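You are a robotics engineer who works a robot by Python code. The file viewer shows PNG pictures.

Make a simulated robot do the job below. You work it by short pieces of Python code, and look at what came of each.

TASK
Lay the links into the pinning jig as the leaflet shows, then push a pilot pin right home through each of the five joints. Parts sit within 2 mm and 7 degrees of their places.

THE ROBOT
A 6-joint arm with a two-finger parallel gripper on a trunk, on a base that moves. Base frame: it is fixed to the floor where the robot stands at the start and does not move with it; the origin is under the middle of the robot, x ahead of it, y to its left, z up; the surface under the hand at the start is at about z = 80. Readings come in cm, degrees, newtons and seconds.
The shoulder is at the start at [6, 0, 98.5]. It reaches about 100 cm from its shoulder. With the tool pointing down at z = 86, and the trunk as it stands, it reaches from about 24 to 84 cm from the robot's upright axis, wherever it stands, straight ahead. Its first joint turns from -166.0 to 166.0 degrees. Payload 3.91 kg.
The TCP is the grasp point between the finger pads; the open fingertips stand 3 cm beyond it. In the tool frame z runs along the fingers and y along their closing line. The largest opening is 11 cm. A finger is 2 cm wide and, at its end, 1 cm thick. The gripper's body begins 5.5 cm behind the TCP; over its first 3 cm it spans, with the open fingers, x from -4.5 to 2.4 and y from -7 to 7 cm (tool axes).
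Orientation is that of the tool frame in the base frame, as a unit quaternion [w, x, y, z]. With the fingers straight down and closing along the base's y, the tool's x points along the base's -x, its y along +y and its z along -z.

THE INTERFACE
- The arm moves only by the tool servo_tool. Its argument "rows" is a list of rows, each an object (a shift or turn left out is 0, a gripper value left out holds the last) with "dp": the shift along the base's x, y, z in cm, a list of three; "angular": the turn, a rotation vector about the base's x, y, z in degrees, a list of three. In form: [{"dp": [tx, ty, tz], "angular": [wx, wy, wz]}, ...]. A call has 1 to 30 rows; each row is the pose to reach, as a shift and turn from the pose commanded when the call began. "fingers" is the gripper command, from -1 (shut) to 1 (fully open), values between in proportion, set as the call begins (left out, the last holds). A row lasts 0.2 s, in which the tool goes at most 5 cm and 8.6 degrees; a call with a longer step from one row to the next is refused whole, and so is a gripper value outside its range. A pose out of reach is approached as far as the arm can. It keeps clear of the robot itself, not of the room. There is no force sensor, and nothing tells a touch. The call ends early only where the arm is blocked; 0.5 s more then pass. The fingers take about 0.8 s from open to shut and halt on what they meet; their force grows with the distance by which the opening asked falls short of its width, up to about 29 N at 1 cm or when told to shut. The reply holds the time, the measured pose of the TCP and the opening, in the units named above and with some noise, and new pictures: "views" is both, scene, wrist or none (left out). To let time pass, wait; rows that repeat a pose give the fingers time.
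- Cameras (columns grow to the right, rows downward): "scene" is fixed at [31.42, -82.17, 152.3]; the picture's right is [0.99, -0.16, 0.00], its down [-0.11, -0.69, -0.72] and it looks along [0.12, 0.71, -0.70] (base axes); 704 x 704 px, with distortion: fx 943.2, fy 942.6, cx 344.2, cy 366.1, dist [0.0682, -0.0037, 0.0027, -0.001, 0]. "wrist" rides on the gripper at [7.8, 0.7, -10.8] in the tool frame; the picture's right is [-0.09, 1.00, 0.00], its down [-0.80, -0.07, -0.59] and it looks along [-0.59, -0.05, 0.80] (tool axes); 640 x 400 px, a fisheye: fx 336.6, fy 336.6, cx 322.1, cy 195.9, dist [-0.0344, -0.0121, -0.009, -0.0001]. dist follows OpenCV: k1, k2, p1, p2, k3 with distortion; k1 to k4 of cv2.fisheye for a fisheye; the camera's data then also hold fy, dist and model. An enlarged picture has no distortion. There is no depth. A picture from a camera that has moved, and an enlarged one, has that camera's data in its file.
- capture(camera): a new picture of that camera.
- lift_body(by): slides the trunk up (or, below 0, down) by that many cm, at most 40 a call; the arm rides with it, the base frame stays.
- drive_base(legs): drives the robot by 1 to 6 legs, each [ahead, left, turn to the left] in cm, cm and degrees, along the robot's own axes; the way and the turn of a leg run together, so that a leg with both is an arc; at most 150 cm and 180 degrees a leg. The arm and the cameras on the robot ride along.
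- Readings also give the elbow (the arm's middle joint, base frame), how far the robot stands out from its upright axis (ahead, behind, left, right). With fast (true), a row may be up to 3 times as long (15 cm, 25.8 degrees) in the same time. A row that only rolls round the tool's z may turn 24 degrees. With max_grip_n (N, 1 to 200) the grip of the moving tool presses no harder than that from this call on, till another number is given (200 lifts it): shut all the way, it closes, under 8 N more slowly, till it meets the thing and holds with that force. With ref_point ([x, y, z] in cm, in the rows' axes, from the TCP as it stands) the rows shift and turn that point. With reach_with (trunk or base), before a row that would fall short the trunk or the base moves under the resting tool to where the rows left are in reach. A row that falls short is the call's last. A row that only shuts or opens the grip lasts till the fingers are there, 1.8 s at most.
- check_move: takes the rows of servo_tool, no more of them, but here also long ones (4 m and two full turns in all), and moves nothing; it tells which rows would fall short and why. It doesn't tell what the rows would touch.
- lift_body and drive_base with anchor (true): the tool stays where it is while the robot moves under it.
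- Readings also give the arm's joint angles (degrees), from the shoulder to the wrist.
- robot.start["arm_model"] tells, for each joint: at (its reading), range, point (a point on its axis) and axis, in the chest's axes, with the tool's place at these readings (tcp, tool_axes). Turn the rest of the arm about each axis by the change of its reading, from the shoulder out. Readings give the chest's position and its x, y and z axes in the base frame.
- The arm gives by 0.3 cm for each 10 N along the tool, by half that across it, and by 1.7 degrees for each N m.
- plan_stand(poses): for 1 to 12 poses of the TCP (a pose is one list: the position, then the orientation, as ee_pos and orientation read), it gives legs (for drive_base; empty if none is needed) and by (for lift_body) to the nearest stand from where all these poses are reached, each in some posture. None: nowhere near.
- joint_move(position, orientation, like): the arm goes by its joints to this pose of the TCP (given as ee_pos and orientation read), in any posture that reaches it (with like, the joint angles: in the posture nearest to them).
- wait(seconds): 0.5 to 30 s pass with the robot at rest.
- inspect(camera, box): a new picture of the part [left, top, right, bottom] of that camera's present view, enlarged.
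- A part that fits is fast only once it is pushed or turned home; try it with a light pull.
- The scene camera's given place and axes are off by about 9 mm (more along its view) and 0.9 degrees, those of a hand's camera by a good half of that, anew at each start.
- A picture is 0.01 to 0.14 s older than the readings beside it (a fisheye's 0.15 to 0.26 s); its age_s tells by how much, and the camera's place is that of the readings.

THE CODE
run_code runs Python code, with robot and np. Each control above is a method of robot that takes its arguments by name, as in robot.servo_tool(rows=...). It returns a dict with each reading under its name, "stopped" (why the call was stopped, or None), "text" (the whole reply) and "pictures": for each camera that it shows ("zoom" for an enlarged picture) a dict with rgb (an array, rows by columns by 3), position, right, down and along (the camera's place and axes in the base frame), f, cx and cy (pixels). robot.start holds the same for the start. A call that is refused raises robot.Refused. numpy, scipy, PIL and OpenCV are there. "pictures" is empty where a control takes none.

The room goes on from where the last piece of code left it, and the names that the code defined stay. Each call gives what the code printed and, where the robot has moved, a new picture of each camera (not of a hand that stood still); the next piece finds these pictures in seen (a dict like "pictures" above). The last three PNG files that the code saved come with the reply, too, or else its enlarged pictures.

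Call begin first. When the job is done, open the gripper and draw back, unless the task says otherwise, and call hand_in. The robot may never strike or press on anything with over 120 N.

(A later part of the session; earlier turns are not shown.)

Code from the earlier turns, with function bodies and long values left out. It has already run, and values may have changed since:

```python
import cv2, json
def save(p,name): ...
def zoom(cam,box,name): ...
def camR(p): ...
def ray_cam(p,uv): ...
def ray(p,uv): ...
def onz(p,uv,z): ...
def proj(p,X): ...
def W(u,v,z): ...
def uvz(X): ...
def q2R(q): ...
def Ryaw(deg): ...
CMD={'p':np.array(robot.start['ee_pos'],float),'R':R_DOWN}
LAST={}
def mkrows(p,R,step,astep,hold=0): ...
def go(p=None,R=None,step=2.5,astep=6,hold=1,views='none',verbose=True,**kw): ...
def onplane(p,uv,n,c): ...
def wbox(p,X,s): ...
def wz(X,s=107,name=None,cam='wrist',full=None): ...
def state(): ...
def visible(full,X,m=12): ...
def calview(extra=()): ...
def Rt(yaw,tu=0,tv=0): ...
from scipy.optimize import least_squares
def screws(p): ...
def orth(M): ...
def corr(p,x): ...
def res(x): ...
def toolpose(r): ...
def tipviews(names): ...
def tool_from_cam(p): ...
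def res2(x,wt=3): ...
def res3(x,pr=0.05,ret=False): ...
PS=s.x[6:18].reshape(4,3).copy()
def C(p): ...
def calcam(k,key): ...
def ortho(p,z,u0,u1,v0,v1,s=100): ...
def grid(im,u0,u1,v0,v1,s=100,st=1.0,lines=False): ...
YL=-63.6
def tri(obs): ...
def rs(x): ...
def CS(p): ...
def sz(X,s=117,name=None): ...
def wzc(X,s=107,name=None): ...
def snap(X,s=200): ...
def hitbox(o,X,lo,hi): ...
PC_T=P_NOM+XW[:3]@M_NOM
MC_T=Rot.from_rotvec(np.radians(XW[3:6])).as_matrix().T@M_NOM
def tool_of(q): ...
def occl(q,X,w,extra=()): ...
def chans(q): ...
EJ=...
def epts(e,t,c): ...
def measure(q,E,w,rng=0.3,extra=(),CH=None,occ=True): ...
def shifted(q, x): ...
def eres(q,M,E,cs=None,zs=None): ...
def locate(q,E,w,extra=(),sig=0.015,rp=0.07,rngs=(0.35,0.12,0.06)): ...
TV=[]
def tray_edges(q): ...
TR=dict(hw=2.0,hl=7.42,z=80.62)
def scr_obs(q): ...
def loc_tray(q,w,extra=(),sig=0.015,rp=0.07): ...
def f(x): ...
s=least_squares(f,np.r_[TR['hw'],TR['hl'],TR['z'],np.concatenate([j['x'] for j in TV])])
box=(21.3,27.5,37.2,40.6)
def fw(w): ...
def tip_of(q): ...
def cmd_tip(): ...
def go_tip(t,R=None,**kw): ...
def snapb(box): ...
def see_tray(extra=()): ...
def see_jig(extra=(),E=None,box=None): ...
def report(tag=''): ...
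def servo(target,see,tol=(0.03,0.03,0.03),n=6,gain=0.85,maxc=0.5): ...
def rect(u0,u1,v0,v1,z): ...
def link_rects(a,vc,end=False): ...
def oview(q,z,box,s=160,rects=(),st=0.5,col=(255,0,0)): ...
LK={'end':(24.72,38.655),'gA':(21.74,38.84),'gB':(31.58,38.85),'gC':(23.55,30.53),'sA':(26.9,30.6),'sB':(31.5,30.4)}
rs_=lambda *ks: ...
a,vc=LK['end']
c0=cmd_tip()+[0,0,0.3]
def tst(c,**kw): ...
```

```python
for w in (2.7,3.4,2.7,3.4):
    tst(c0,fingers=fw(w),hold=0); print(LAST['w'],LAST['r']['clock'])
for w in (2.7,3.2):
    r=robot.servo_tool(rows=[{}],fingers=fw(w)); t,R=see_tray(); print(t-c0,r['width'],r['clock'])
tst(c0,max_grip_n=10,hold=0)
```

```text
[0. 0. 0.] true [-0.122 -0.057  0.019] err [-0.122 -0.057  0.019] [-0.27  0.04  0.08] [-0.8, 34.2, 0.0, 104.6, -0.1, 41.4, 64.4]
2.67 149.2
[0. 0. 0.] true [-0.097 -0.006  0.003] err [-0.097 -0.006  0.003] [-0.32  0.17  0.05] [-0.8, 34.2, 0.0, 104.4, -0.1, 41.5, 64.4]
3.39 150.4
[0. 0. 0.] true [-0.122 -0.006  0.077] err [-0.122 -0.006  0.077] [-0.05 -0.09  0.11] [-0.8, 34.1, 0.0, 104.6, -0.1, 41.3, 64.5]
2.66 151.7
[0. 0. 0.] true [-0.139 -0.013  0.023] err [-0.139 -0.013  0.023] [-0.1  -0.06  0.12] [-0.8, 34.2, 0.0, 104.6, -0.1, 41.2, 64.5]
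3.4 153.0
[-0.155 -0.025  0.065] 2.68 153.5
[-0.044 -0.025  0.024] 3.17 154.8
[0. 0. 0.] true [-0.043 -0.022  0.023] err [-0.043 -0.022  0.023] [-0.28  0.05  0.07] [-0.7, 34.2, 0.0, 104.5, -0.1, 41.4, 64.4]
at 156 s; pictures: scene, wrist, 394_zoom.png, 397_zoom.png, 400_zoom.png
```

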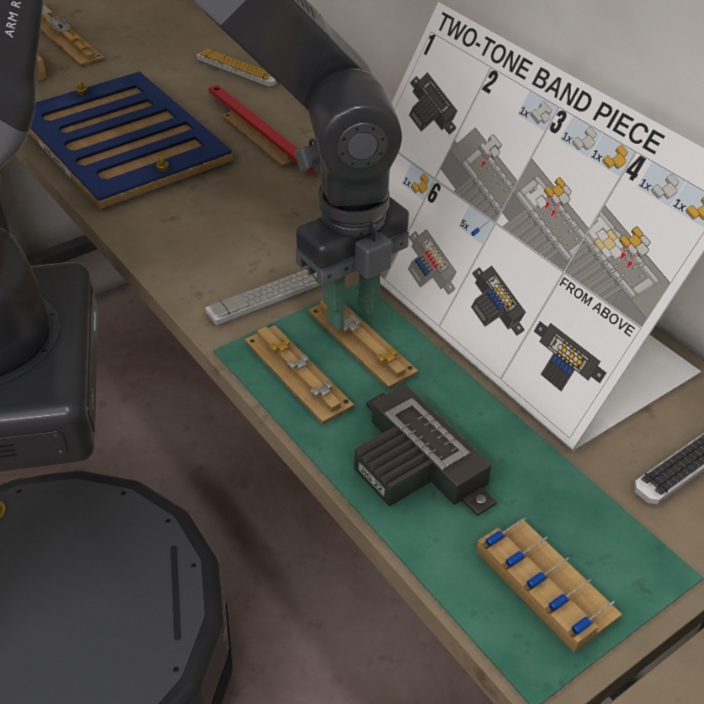

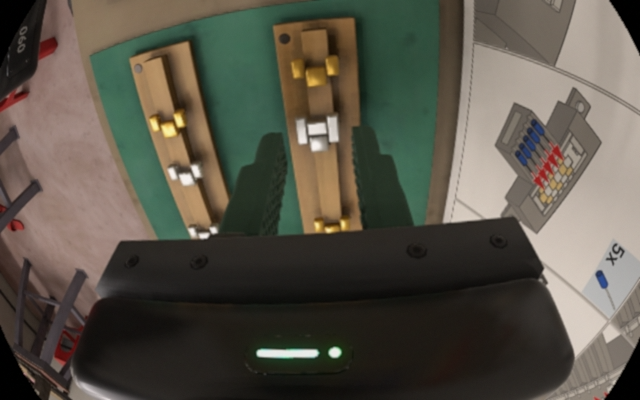

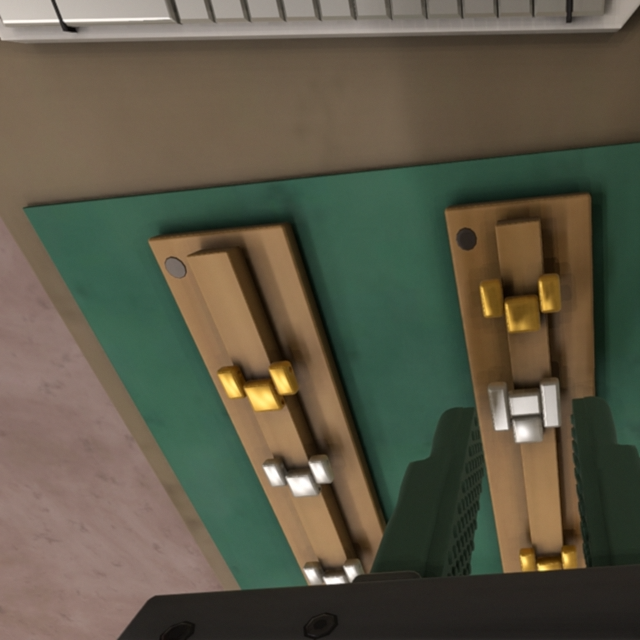

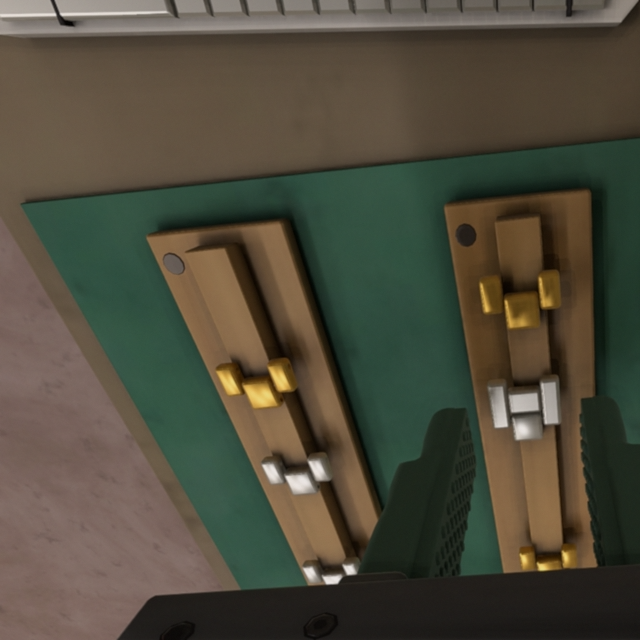

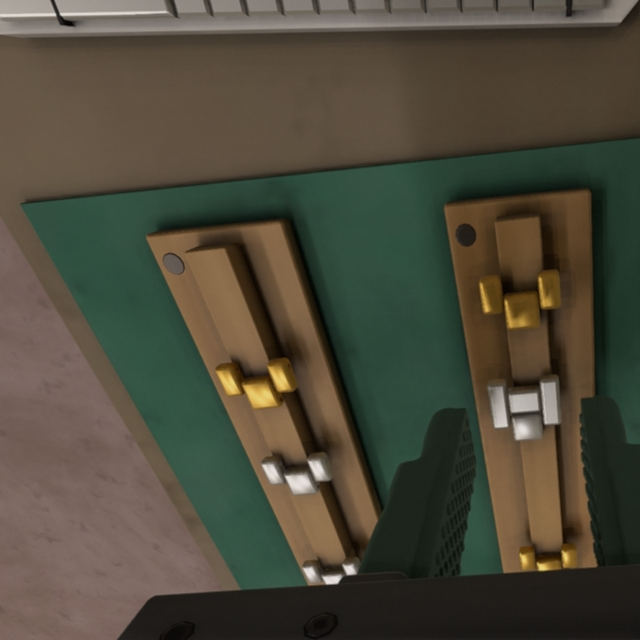

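```python
def servo(target,see,tol=(0.04,0.04,0.03),n=10,maxc=0.5,b0=None,quiet=False):
    target=np.array(target,float); bs=[] if b0 is None else [np.array(b0)]
    for i in range(n):
        t,R=see(); e=target-t
        if not quiet: report('  ')
        if np.abs(e).max()>maxc or LAST['n']<15 or LAST['res']>0.02: report('??'); raise RuntimeError('locator doubtful')
        bs.append(t-cmd_tip()); wts=0.7**np.arange(len(bs))[::-1]; LAST['bias']=np.average(bs,0,wts)
        if np.all(np.abs(e)<=tol):
            if quiet: report('  ok%d'%i)
            return True
        if i==n-1: break
        go_tip(target-LAST['bias'],verbose=False,hold=0)
    report('  not met'); return False
a,vc=LK['end']; tgt=np.array([a+1.1,vc,81.65])
go_tip(tgt+[0.11,0.02,0.3],step=0.4); see_tray(); report()
go_tip(tgt-(LAST['t']-cmd_tip()),step=0.4)
servo(tgt,see_tray,tol=(0.06,0.04,0.03))
wzc(W(a+1,vc,81.8),90,'z0.png'); sz(W(a+1,vc,81.9),70,'z1.png')
```

```text
t=157.3 uvz [25.966 38.611 84.93 ] err [ 0.036 -0.064 -0.02 ] aerr [-0.255 -0.023  0.002] w 3.17 stop None
 tip [25.854 38.662 81.924] cmd [25.93  38.675 81.95 ] ang [-0.27 -0.04  0.08] n 55 res 0.004 sd [0.008 0.006 0.017] x [ 0.082 -0.152  0.033] w 3.17
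t=158.2 uvz [25.841 38.562 84.69 ] err [-0.056 -0.106  0.014] aerr [-0.255 -0.023  0.002] w 3.17 stop None
   tip [25.778 38.562 81.658] cmd [25.896 38.668 81.676] ang [-0.26  0.08  0.05] n 54 res 0.002 sd [0.007 0.006 0.017] x [-0.15   0.049 -0.003] w 3.17
   tip [25.725 38.696 81.645] cmd [25.938 38.761 81.668] ang [-0.28  0.01  0.08] n 51 res 0.003 sd [0.008 0.006 0.017] x [-0.09   0.007  0.072] w 3.17
   tip [25.726 38.697 81.643] cmd [25.994 38.737 81.671] ang [-0.28  0.01  0.07] n 51 res 0.004 sd [0.008 0.006 0.017] x [-0.097  0.012  0.071] w 3.17
   tip [25.853 38.709 81.586] cmd [26.037 38.718 81.675] ang [-0.24  0.11  0.04] n 52 res 0.002 sd [0.008 0.006 0.017] x [0.007 0.068 0.041] w 3.17
   tip [25.829 38.701 81.745] cmd [26.024 38.696 81.7  ] ang [-0.2  -0.    0.07] n 54 res 0.003 sd [0.008 0.006 0.017] x [-0.011 -0.047 -0.058] w 3.17
   tip [25.829 38.701 81.742] cmd [26.021 38.68  81.666] ang [-0.19  0.    0.07] n 54 res 0.004 sd [0.008 0.006 0.017] x [-0.01  -0.047 -0.06 ] w 3.17
   tip [25.893 38.631 81.671] cmd [26.018 38.664 81.634] ang [-0.26 -0.01  0.09] n 55 res 0.003 sd [0.007 0.006 0.017] x [ 0.047 -0.009  0.027] w 3.17
   tip [25.893 38.633 81.672] cmd [25.994 38.672 81.628] ang [-0.25 -0.01  0.09] n 55 res 0.003 sd [0.007 0.006 0.017] x [ 0.047 -0.008  0.028] w 3.17
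   tip [25.894 38.633 81.673] cmd [25.97  38.679 81.62 ] ang [-0.25 -0.01  0.09] n 55 res 0.003 sd [0.007 0.006 0.017] x [ 0.043 -0.017  0.029] w 3.17
   tip [25.826 38.65  81.592] cmd [25.947 38.686 81.613] ang [-0.19  0.09  0.06] n 53 res 0.003 sd [0.008 0.006 0.017] x [ 0.01  -0.051  0.085] w 3.17
  not met tip [25.826 38.65  81.592] cmd [25.947 38.686 81.613] ang [-0.19  0.09  0.06] n 53 res 0.003 sd [0.008 0.006 0.017] x [ 0.01  -0.051  0.085] w 3.17
at 167 s; pictures: scene, wrist, z0.png, z1.png
```

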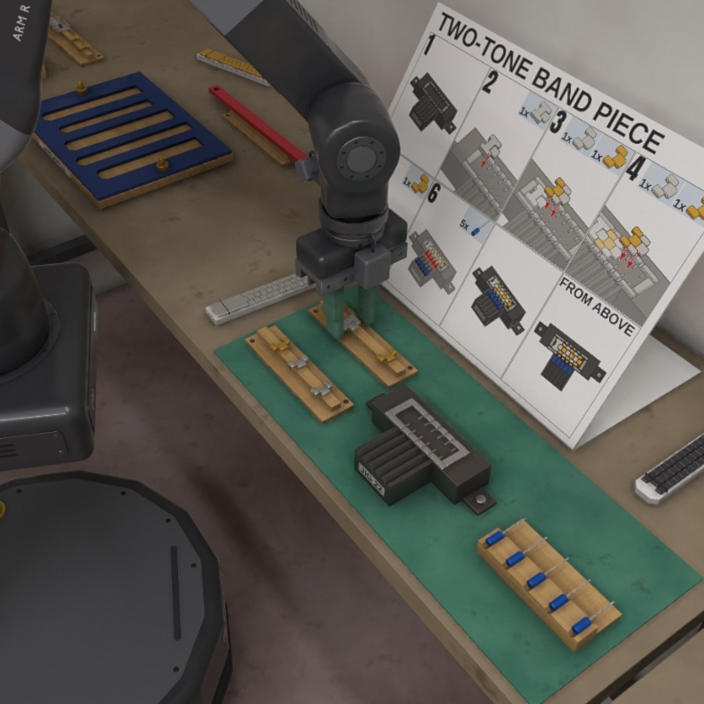

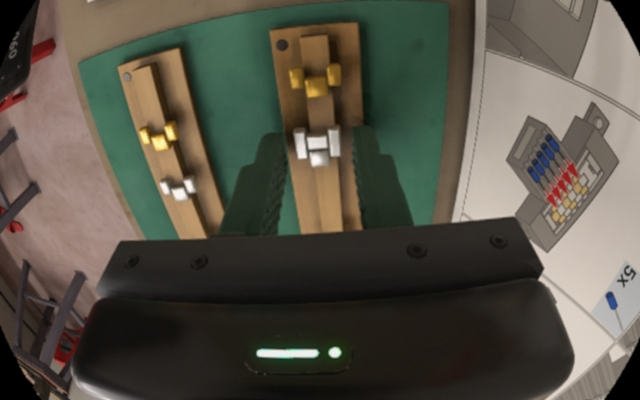

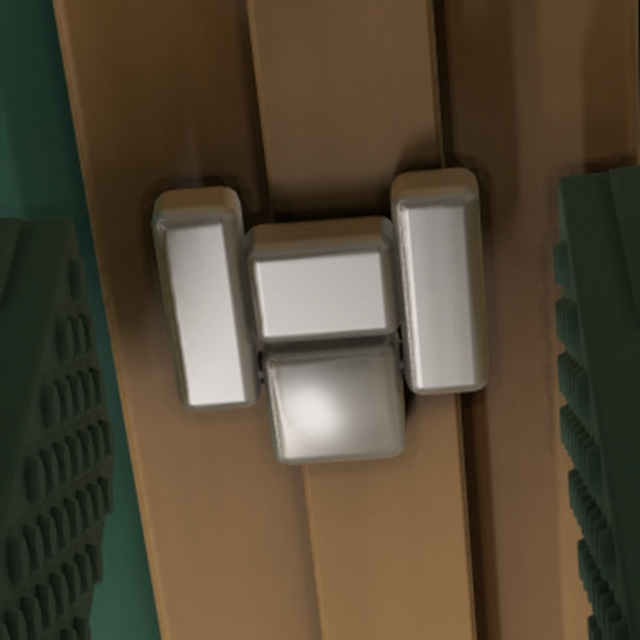

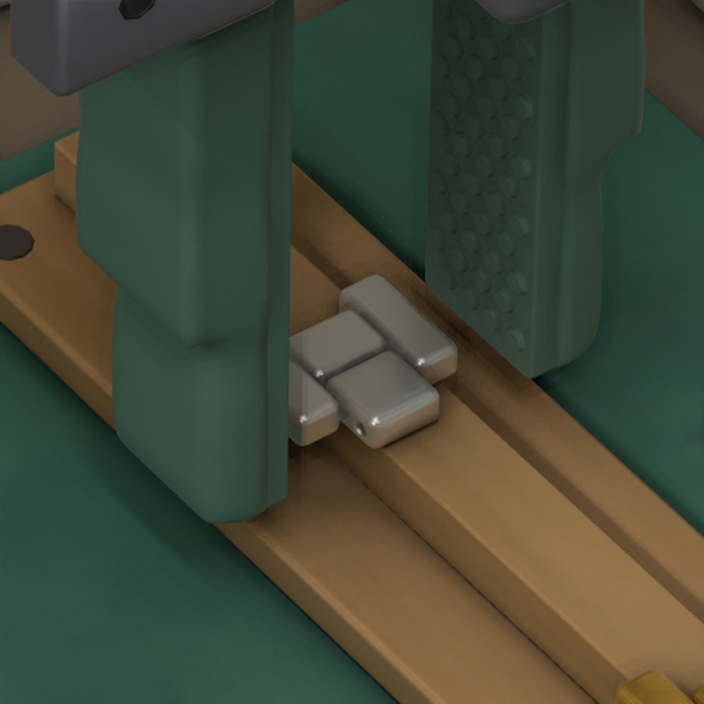

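```python
def draw3(q,polys,im=None,k=1):
    im=q['rgb'].copy() if im is None else im
    if k!=1: im=cv2.resize(im,None,fx=k,fy=k,interpolation=cv2.INTER_CUBIC)
    for P,col in polys:
        m=(proj(q,P)+0.5)*k-0.5
        cv2.polylines(im,[np.round(m*16).astype(np.int32)],True,col,1,cv2.LINE_AA,4)
    return im
def tippolys():
    R=LAST['R']; T=W(*LAST['t']); w=LAST['w']
    return [(T+R.apply([[.972,s*(w/2+.044),0],[-.972,s*(w/2+.044),0],[-.972,s*(w/2+.044),-1],[.972,s*(w/2+.044),-1]]),(255,255,0)) for s in(-1,1)]
see_tray(); report()
qs=sz(W(a+1,vc,81.9),60)
pl=tippolys()+[(rect(*r,z),(255,0,0)) for r in link_rects(a,vc,True) for z in (81.46,81.93)]+[(rect(20.5,34,38.328,39.528,81.46),(0,0,255))]
save(draw3(qs,pl,k=1.4),'z0.png')
```

```text
tip [25.827 38.655 81.595] cmd [25.947 38.686 81.613] ang [-0.18  0.09  0.07] n 53 res 0.003 sd [0.008 0.006 0.017] x [ 0.015 -0.061  0.078] w 3.17
at 168 s; pictures: scene, wrist, z0.png
```

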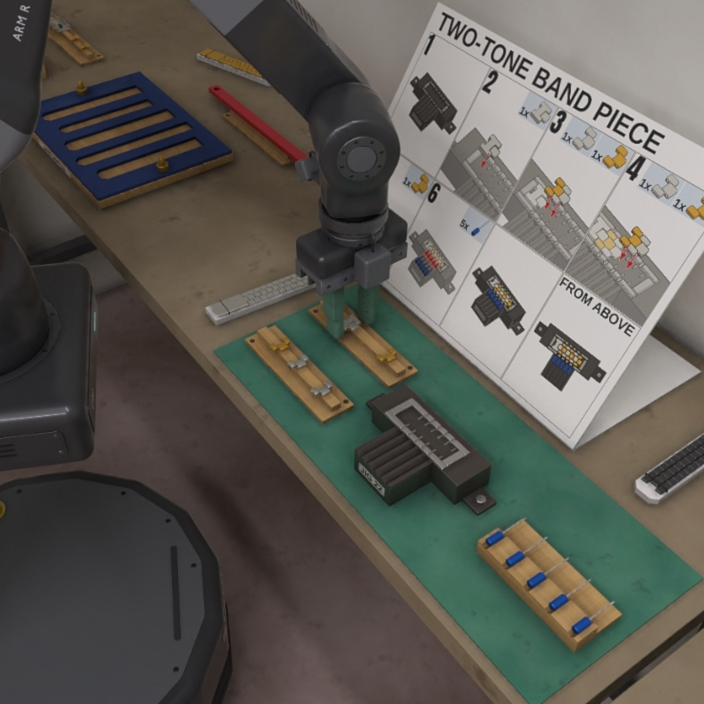

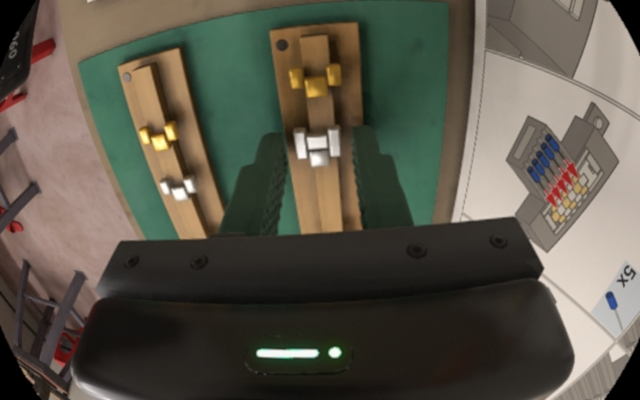

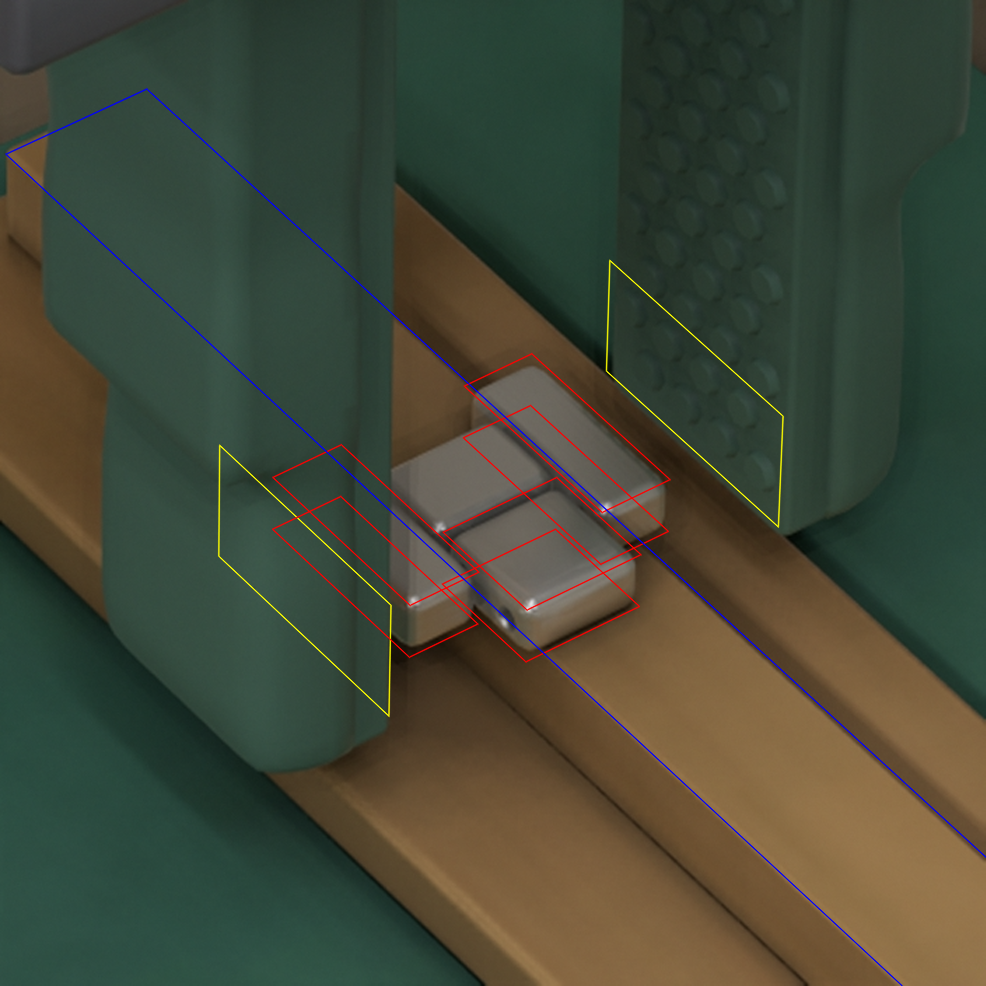

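```python
go_tip(cmd_tip()+[0,0,1.6],step=0.6)
go_tip((29.3,38.93,83.2),fingers=fw(0.3),hold=3)
for z in (82.2,81.9,81.75,81.65,81.55,81.45,81.35,81.28):
    go_tip((29.3,38.93,z),step=0.3,verbose=False,hold=0); see_tray(); report()
sz(W(29.3,38.93,81.9),60,'z0.png')
go_tip((29.3,38.93,83.2),step=0.6)
```

```text
t=168.5 uvz [25.952 38.674 86.33 ] err [ 0.005 -0.012  0.117] aerr [-0.255 -0.023  0.002] w 3.17 stop None
t=170.0 uvz [29.35  39.109 86.21 ] err [0.05  0.179 0.01 ] aerr [-0.023  0.255  0.002] w 1.37 stop None
 tip [29.18  39.012 82.175] cmd [29.3  38.93 82.2 ] ang [-0.14  0.25  0.04] n 88 res 0.004 sd [0.007 0.006 0.016] x [-0.072  0.082 -0.152] w 0.19
 tip [29.257 38.939 81.896] cmd [29.3  38.93 81.9 ] ang [-0.2   0.27  0.02] n 88 res 0.005 sd [0.007 0.006 0.015] x [-0.063 -0.054  0.027] w 0.19
 tip [29.2   38.969 81.71 ] cmd [29.3  38.93 81.75] ang [-0.18  0.21  0.07] n 87 res 0.004 sd [0.007 0.006 0.016] x [-0.054 -0.045  0.054] w 0.19
 tip [29.146 38.885 81.591] cmd [29.3  38.93 81.65] ang [-0.15  0.3   0.03] n 86 res 0.004 sd [0.007 0.006 0.015] x [-0.022 -0.118 -0.051] w 0.19
 tip [29.145 38.885 81.591] cmd [29.3  38.93 81.55] ang [-0.16  0.3   0.03] n 86 res 0.004 sd [0.007 0.006 0.015] x [-0.022 -0.117 -0.051] w 0.19
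 tip [29.146 38.897 81.59 ] cmd [29.3  38.93 81.45] ang [-0.18  0.29  0.02] n 87 res 0.004 sd [0.007 0.006 0.015] x [-0.025 -0.121 -0.053] w 0.17
 tip [29.146 38.897 81.588] cmd [29.3  38.93 81.35] ang [-0.17  0.24  0.02] n 87 res 0.004 sd [0.007 0.006 0.015] x [-0.015 -0.121 -0.052] w 0.17
 tip [29.143 38.898 81.582] cmd [29.3  38.93 81.28] ang [-0.06  0.01  0.05] n 87 res 0.004 sd [0.006 0.006 0.015] x [-0.05  -0.033  0.001] w 0.17
t=179.8 uvz [29.127 38.884 86.25 ] err [-0.173 -0.046  0.05 ] aerr [-0.06   0.097  0.002] w 0.2 stop None
at 180 s; pictures: scene, wrist, z0.png
```

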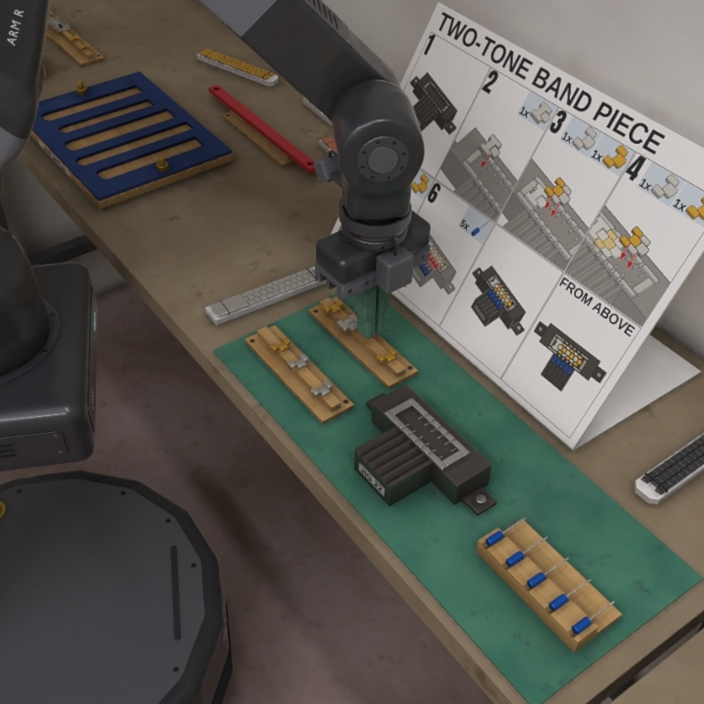

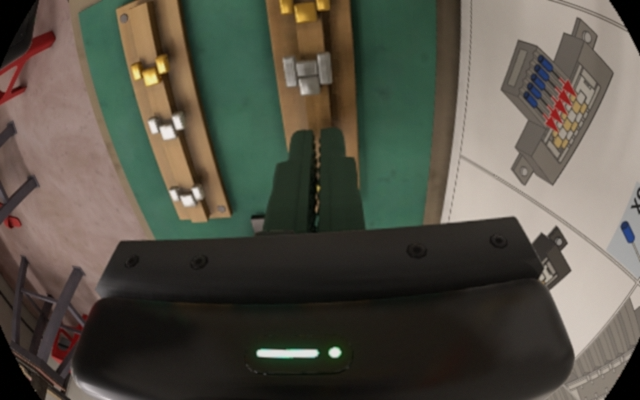

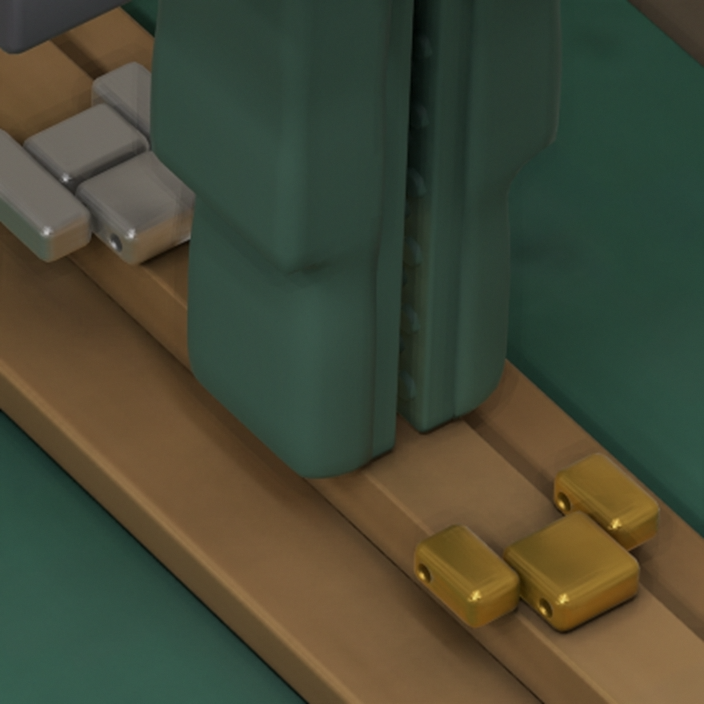

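```python
def grip(f,**kw):
    r=robot.servo_tool(rows=[{}],fingers=f,**kw); w=r['width']
    for i in range(6):
        r=state()
        if abs(r['width']-w)<0.015: break
        w=r['width']
    return r['width']
ZG=81.77
def approach_link(key,du=1.12):
    a,vc=LK[key]; tgt=np.array([a+du,vc,ZG])
    go_tip([tgt[0],tgt[1],max(cmd_tip()[2],83.2)],Rt(YL)); print('w',grip(fw(3.2)))
    go_tip(tgt+[0,0,0.8],step=0.8); see_tray(); report(); b=LAST['t']-cmd_tip()
    assert np.abs(b).max()<0.4 and LAST['res']<0.01
    go_tip(tgt-b,step=0.4,verbose=False)
    return servo(tgt,see_tray,tol=(0.07,0.06,0.045),b0=b,n=8)
approach_link('end')
print('w',grip(-1,max_grip_n=10)); see_tray(); report()
a,vc=LK['end']
wzc(W(a+1,vc,81.8),90,'z0.png'); sz(W(a+1,vc,81.9),60,'z1.png')
```

```text
t=180.6 uvz [25.697 38.655 86.25 ] err [-0.143  0.     0.05 ] aerr [0.    0.    0.002] w 0.2 stop None
w 3.21
t=182.4 uvz [25.814 38.575 85.56 ] err [-0.026 -0.08  -0.01 ] aerr [-0.158  0.037  0.002] w 3.21 stop None
 tip [25.658 38.569 82.628] cmd [25.84  38.655 82.57 ] ang [-0.19  0.07  0.12] n 58 res 0.002 sd [0.008 0.006 0.017] x [0.109 0.069 0.009] w 3.21
   tip [25.938 38.746 81.683] cmd [26.022 38.741 81.712] ang [-0.11  0.1   0.09] n 54 res 0.002 sd [0.008 0.006 0.017] x [-0.037  0.034 -0.001] w 3.21
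   tip [25.91  38.723 81.75 ] cmd [25.964 38.688 81.763] ang [-0.23  0.1   0.07] n 54 res 0.002 sd [0.008 0.006 0.017] x [-0.116  0.034  0.133] w 3.21
   tip [25.833 38.631 81.809] cmd [25.932 38.657 81.773] ang [-0.15  0.1   0.06] n 55 res 0.003 sd [0.008 0.006 0.017] x [-0.067 -0.011  0.141] w 3.21
w 2.15
 tip [25.79  38.631 81.844] cmd [25.932 38.657 81.773] ang [-0.1   0.02  0.06] n 49 res 0.004 sd [0.008 0.007 0.017] x [-0.067 -0.01   0.136] w 2.15
at 189 s; pictures: scene, wrist, z0.png, z1.png
```

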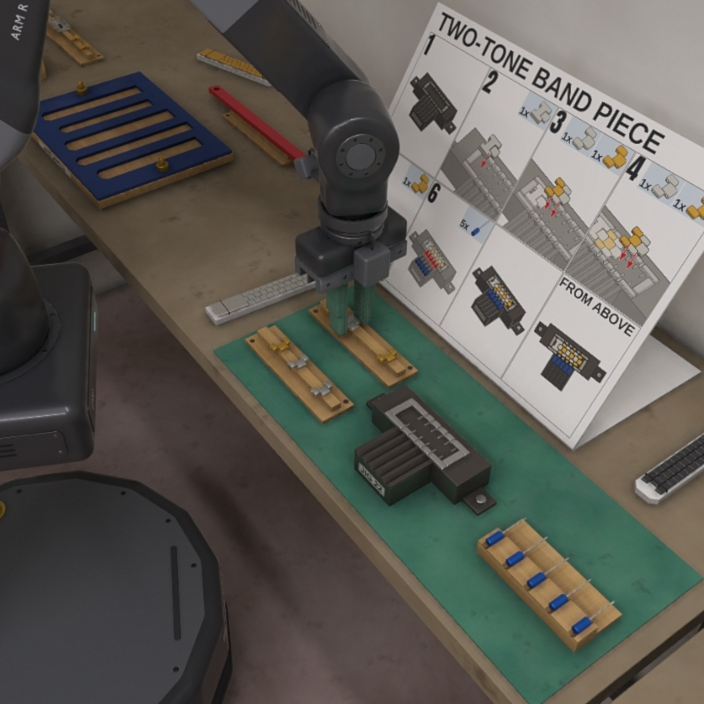

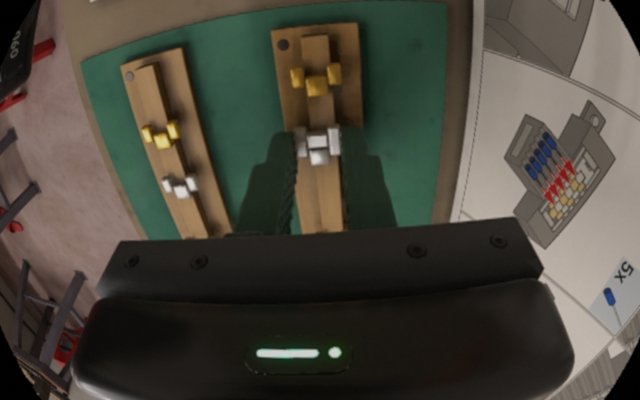

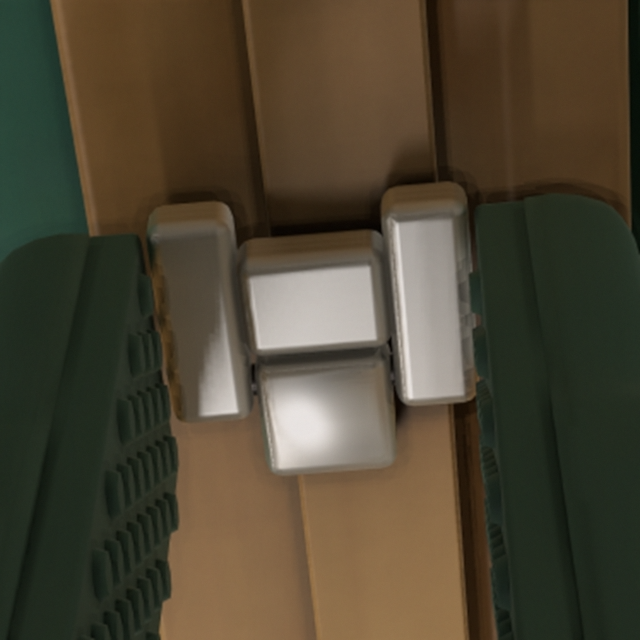

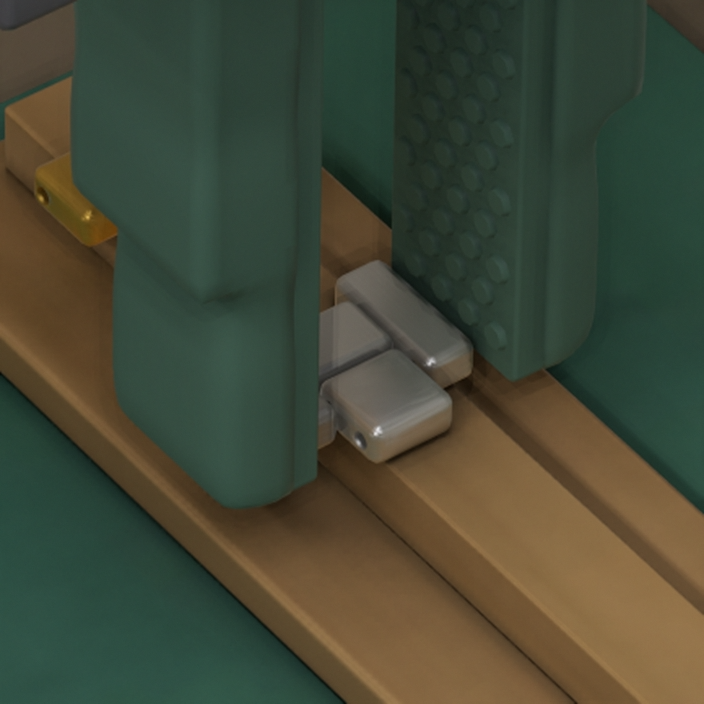

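```python
HB=[275,100,365,190]
HELD=[([-1.0,-1.2,2.6],[1.35,1.2,3.45])]
def hand_view():
    return C(robot.inspect(camera='wrist',box=HB)['pictures']['zoom'])
def as_located(raw):
    q=dict(raw)
    for k in ('position','right','down','along'): q[k]=LAST['q'][k]
    return q
def in_hand_cam(raw):
    # the same picture as if the tips stood at uvz (0,0,0), tool exactly in link orientation
    R=Rt(YL); q=dict(raw); tcp=-R.apply([0,0,3]); q['position']=tcp+R.apply(PC_T)
    q['right'],q['down'],q['along']=R.apply(MC_T); return q
h0=hand_view(); T0=LAST['t'].copy()
go_tip(cmd_tip()+[0,0,0.8],step=0.2); go_tip([cmd_tip()[0],cmd_tip()[1],85.5],step=0.8)
AE=40.44; VC=34.397
tg=np.array([AE+1.07,VC,84.6])
go_tip(tg+[0,0,0.9],step=1.5); go_tip(tg,step=0.4)
see_jig(HELD); report(); h1=hand_view()
bx=(-1.7,1.5,-1.6,1.6); zt=81.9-T0[2]; rr_=link_rects(24.72-T0[0],0,True)
save(np.hstack([oview(in_hand_cam(h),zt,bx,s=190,rects=rr_) for h in (h0,h1)]),'z0.png')
save(LAST['q'],'z1.png')
```

```text
t=189.9 uvz [25.648 38.646 85.71 ] err [-0.284 -0.01   0.137] aerr [0.    0.    0.002] w 2.15 stop None
t=191.1 uvz [25.702 38.53  88.43 ] err [-0.23  -0.127 -0.07 ] aerr [0.    0.    0.002] w 2.15 stop None
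t=194.0 uvz [41.533 34.256 88.59 ] err [ 0.023 -0.141  0.09 ] aerr [0.    0.    0.002] w 2.15 stop None
t=195.5 uvz [41.399 34.188 87.61 ] err [-0.111 -0.209  0.01 ] aerr [0.    0.    0.002] w 2.15 stop None
 tip [41.432 34.266 84.544] cmd [41.51  34.397 84.6  ] ang [-0.09  0.03  0.12] n 54 res 0.007 sd [0.014 0.008 0.025] x [-0.037  0.088 -0.079] w 2.15
at 196 s; pictures: scene, wrist, z0.png, z1.png
```

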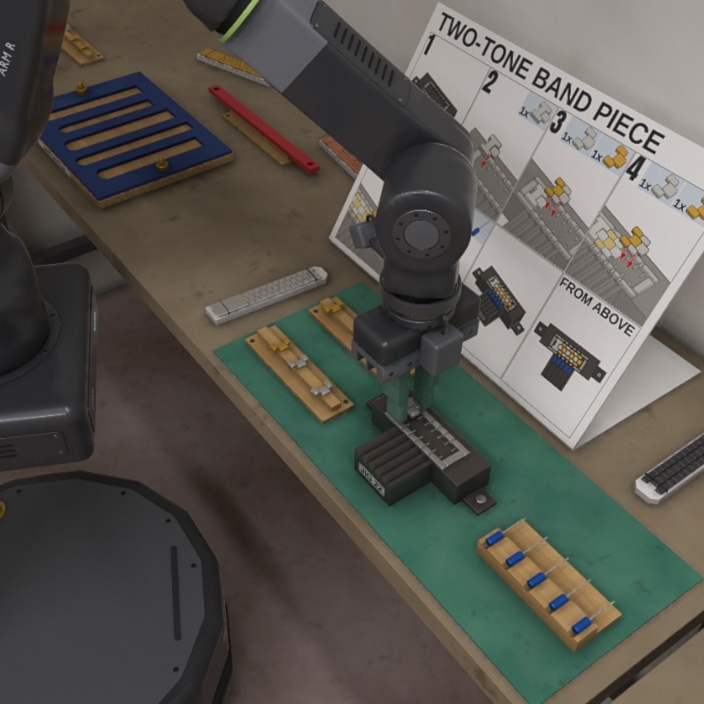

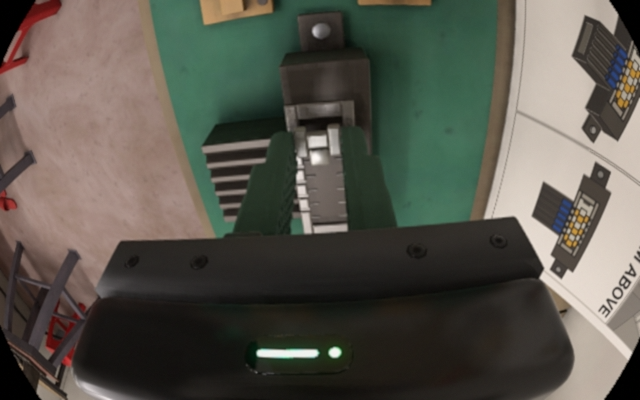

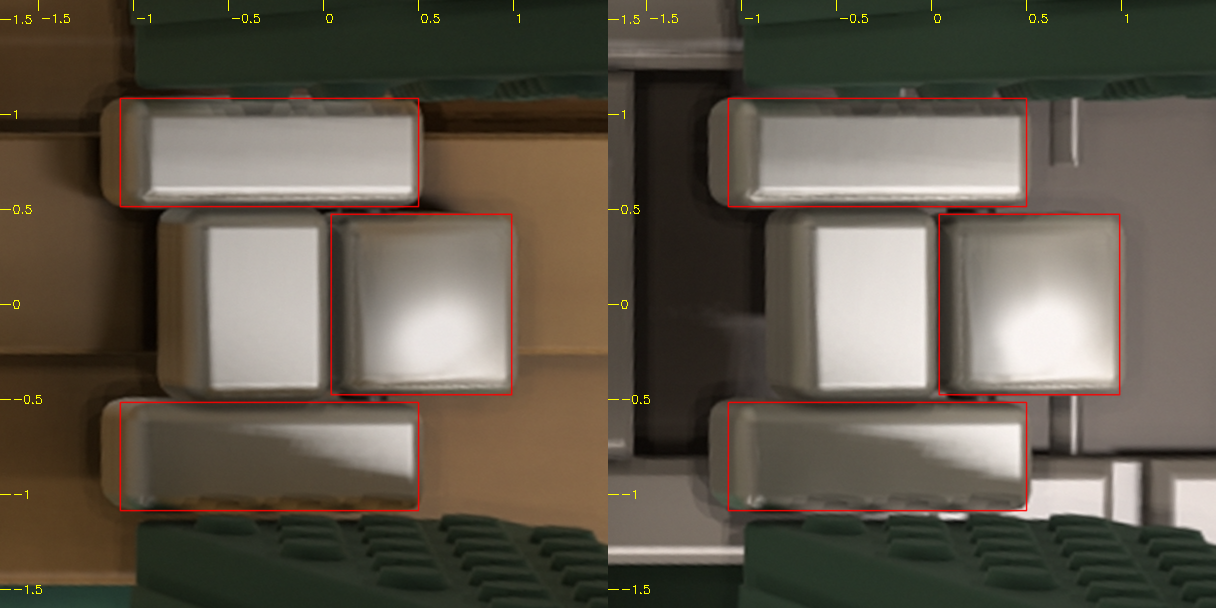

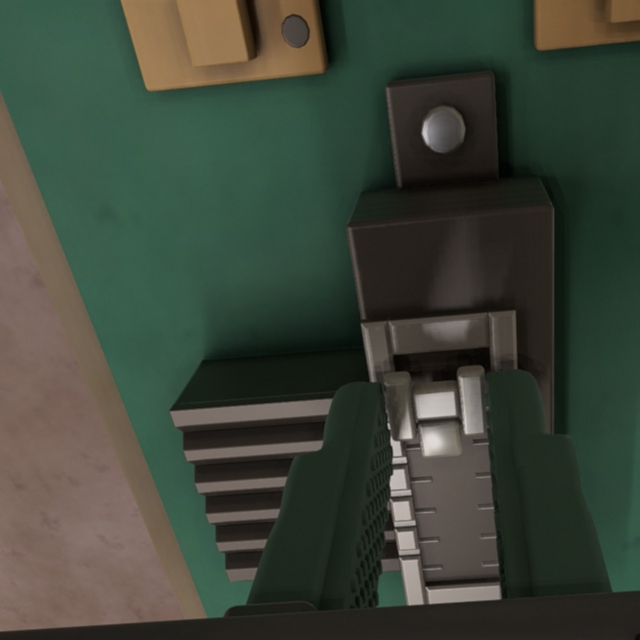

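```python
def peredge(E=None):
    E=E or EJ; M=LAST['M']; r=eres(LAST['q'],M,E)
    print([(E[i]['n'],int((M[:,0]==i).sum()),round(float(np.median(r[M[:,0]==i])),3)) for i in np.unique(M[:,0].astype(int))])
peredge()
sj=lambda: see_jig(HELD)
b=LAST['t']-cmd_tip()
tg=np.array([AE+1.04,VC,84.0])
go_tip(tg-b,step=0.3,hold=0); servo(tg,sj,tol=(0.04,0.04,0.06),b0=b,n=6); peredge()
qs=sz(W(41.5,VC,83.6),60)
dzb=T0[2]-81.46
t=LAST['t']
pl=tippolys()+[(rect(*r,t[2]-dzb+z),(255,0,0)) for r in link_rects(t[0]-1.04,t[1],True) for z in (0,0.47)]+[(rect(39.615,48.334,32.66,36.137,83.27),(0,0,255))]
save(draw3(qs,pl,k=1.4),'z0.png')
save(oview(as_located(hand_view()),83.3,(39.3,43.5,32.4,36.4),s=200,rects=link_rects(AE,VC,True)),'z1.png')
```

```text
[('b+v', 9, -0.0), ('b-v', 3, -0.008), ('b-u', 4, -0.006), ('w+v', 2, 0.002), ('w-u', 4, 0.003), ('gend', 5, 0.002), ('g-u', 8, -0.007), ('rf0', 7, 0.009), ('rr0', 4, -0.008), ('rf1', 3, 0.012), ('rr1', 2, -0.009), ('rf2', 2, 0.011), ('rr2', 1, -0.01)]
t=196.7 uvz [41.653 34.363 87.02 ] err [ 0.095 -0.165 -0.036] aerr [-0.06   0.097  0.002] w 2.15 stop None
   tip [41.47  34.366 84.036] cmd [41.558 34.528 84.056] ang [-0.14 -0.02  0.08] n 53 res 0.007 sd [0.014 0.008 0.025] x [ 0.042 -0.043  0.024] w 2.15
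[('b+v', 8, -0.002), ('b-v', 3, 0.001), ('b-u', 4, -0.006), ('w+v', 1, 0.007), ('w-u', 4, 0.005), ('gend', 5, 0.002), ('g-u', 8, -0.007), ('rf0', 5, 0.01), ('rr0', 4, -0.008), ('rf1', 4, 0.013), ('rr1', 3, -0.008), ('rf2', 2, 0.013), ('rr2', 1, -0.008), ('rf3', 1, 0.012)]
at 197 s; pictures: scene, wrist, z0.png, z1.png
```

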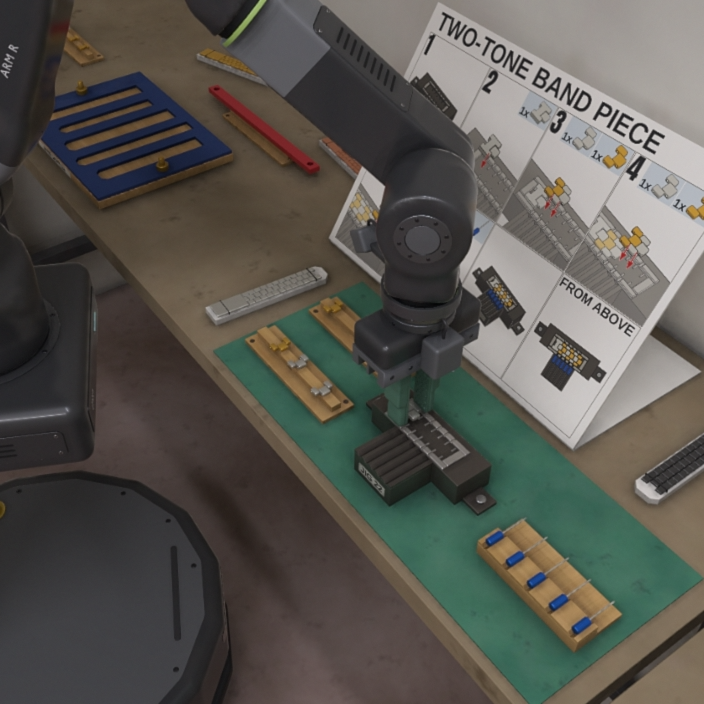

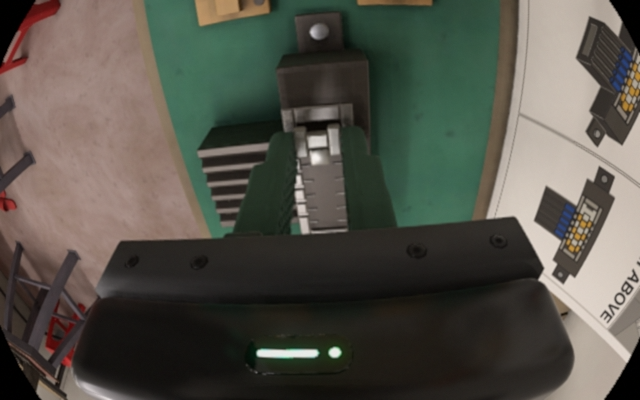

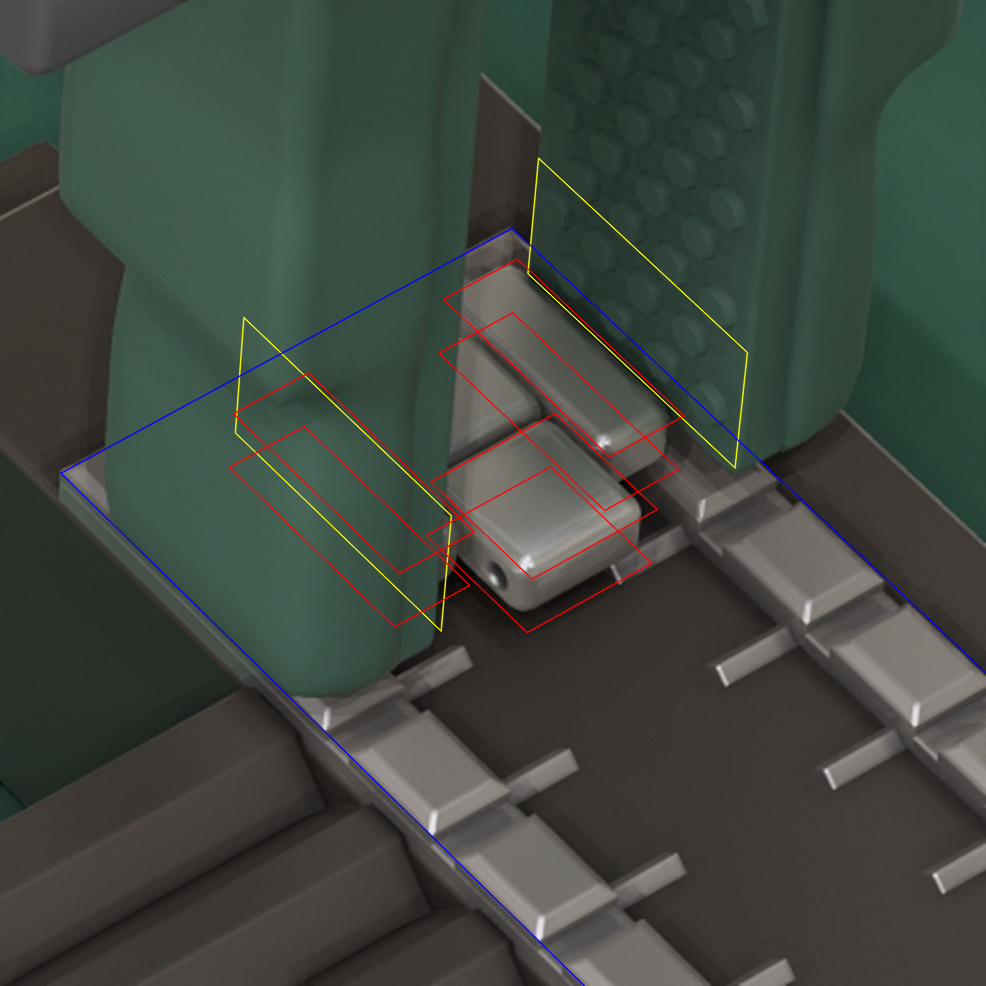

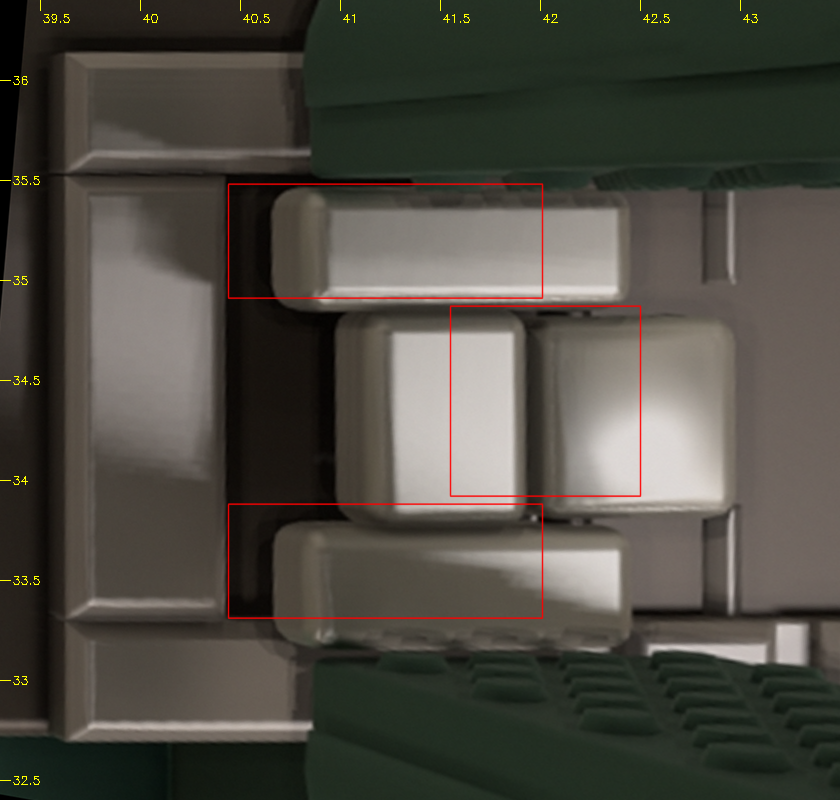

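```python
def lower(tu,tv,zs,see,b,stop=0.1):
    bs=[np.array(b)]
    for z in zs:
        bm=np.average(bs,0,0.7**np.arange(len(bs))[::-1])
        go_tip(np.array([tu,tv,z])-[bm[0],bm[1],b[2]],step=0.2,verbose=False,hold=0); t,R=see(); report('  z%.2f'%z)
        assert LAST['res']<0.02
        bs.append(t-cmd_tip())
        if t[2]-z>stop+0.04: print('contact'); return True
    return False
tu=41.51
servo([tu,VC,83.85],sj,tol=(0.04,0.04,0.06),b0=LAST['bias'],n=8)
lower(tu,VC,[83.72,83.6,83.5,83.4,83.3],sj,LAST['bias'])
qs=sz(W(41.5,VC,83.6),60,'z0.png')
h2=hand_view()
save(np.hstack([oview(as_located(h2),83.5,(39.8,43.2,32.7,36.1),s=180,rects=link_rects(AE,VC,True)),oview(in_hand_cam(h2),zt,(-1.7,1.7,-1.7,1.7),s=180,rects=rr_)]),'z1.png')
```

```text
tip [41.472 34.367 84.043] cmd [41.558 34.528 84.056] ang [-0.14 -0.03  0.08] n 53 res 0.007 sd [0.014 0.008 0.025] x [ 0.043 -0.043  0.021] w 2.15
   tip [41.56  34.43  83.863] cmd [41.595 34.554 83.872] ang [-0.11 -0.03  0.14] n 55 res 0.007 sd [0.014 0.009 0.025] x [0.101 0.062 0.1  ] w 2.15
   tip [41.558 34.428 83.862] cmd [41.572 34.539 83.866] ang [-0.11 -0.03  0.14] n 55 res 0.007 sd [0.014 0.009 0.026] x [0.099 0.061 0.109] w 2.15
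   tip [41.52  34.462 83.875] cmd [41.553 34.527 83.861] ang [-0.09 -0.04  0.02] n 54 res 0.008 sd [0.014 0.008 0.025] x [-0.034  0.136 -0.008] w 2.15
   tip [41.466 34.502 83.891] cmd [41.549 34.503 83.852] ang [-0.14  0.06  0.11] n 55 res 0.008 sd [0.014 0.009 0.026] x [ 0.018 -0.038 -0.149] w 2.15
   tip [41.506 34.478 83.809] cmd [41.564 34.468 83.838] ang [-0.08  0.07  0.04] n 54 res 0.008 sd [0.014 0.009 0.025] x [ 0.031 -0.037  0.001] w 2.15
   tip [41.475 34.374 83.835] cmd [41.566 34.441 83.852] ang [ 0.04 -0.04  0.08] n 53 res 0.008 sd [0.014 0.008 0.024] x [-0.011 -0.007 -0.007] w 2.15
  z83.72 tip [41.475 34.375 83.833] cmd [41.577 34.449 83.727] ang [ 0.03 -0.05  0.08] n 53 res 0.008 sd [0.014 0.008 0.024] x [-0.016 -0.015  0.001] w 2.15
  z83.60 tip [41.549 34.462 83.69 ] cmd [41.598 34.462 83.607] ang [-0.18  0.02  0.09] n 57 res 0.007 sd [0.014 0.009 0.025] x [-0.008 -0.06   0.033] w 2.15
  z83.50 tip [41.468 34.384 83.619] cmd [41.58  34.432 83.507] ang [-0.09  0.06  0.06] n 52 res 0.008 sd [0.014 0.008 0.024] x [ 0.138 -0.082  0.06 ] w 2.15
  z83.40 tip [41.492 34.447 83.479] cmd [41.597 34.437 83.407] ang [-0.08 -0.06  0.11] n 53 res 0.007 sd [0.014 0.008 0.025] x [-0.011 -0.072  0.043] w 2.15
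  z83.30 tip [41.502 34.446 83.474] cmd [41.603 34.419 83.307] ang [-0.09  0.02  0.03] n 53 res 0.008 sd [0.014 0.008 0.024] x [-0.016 -0.084  0.07 ] w 2.15
contact
at 208 s; pictures: scene, wrist, z0.png, z1.png
```

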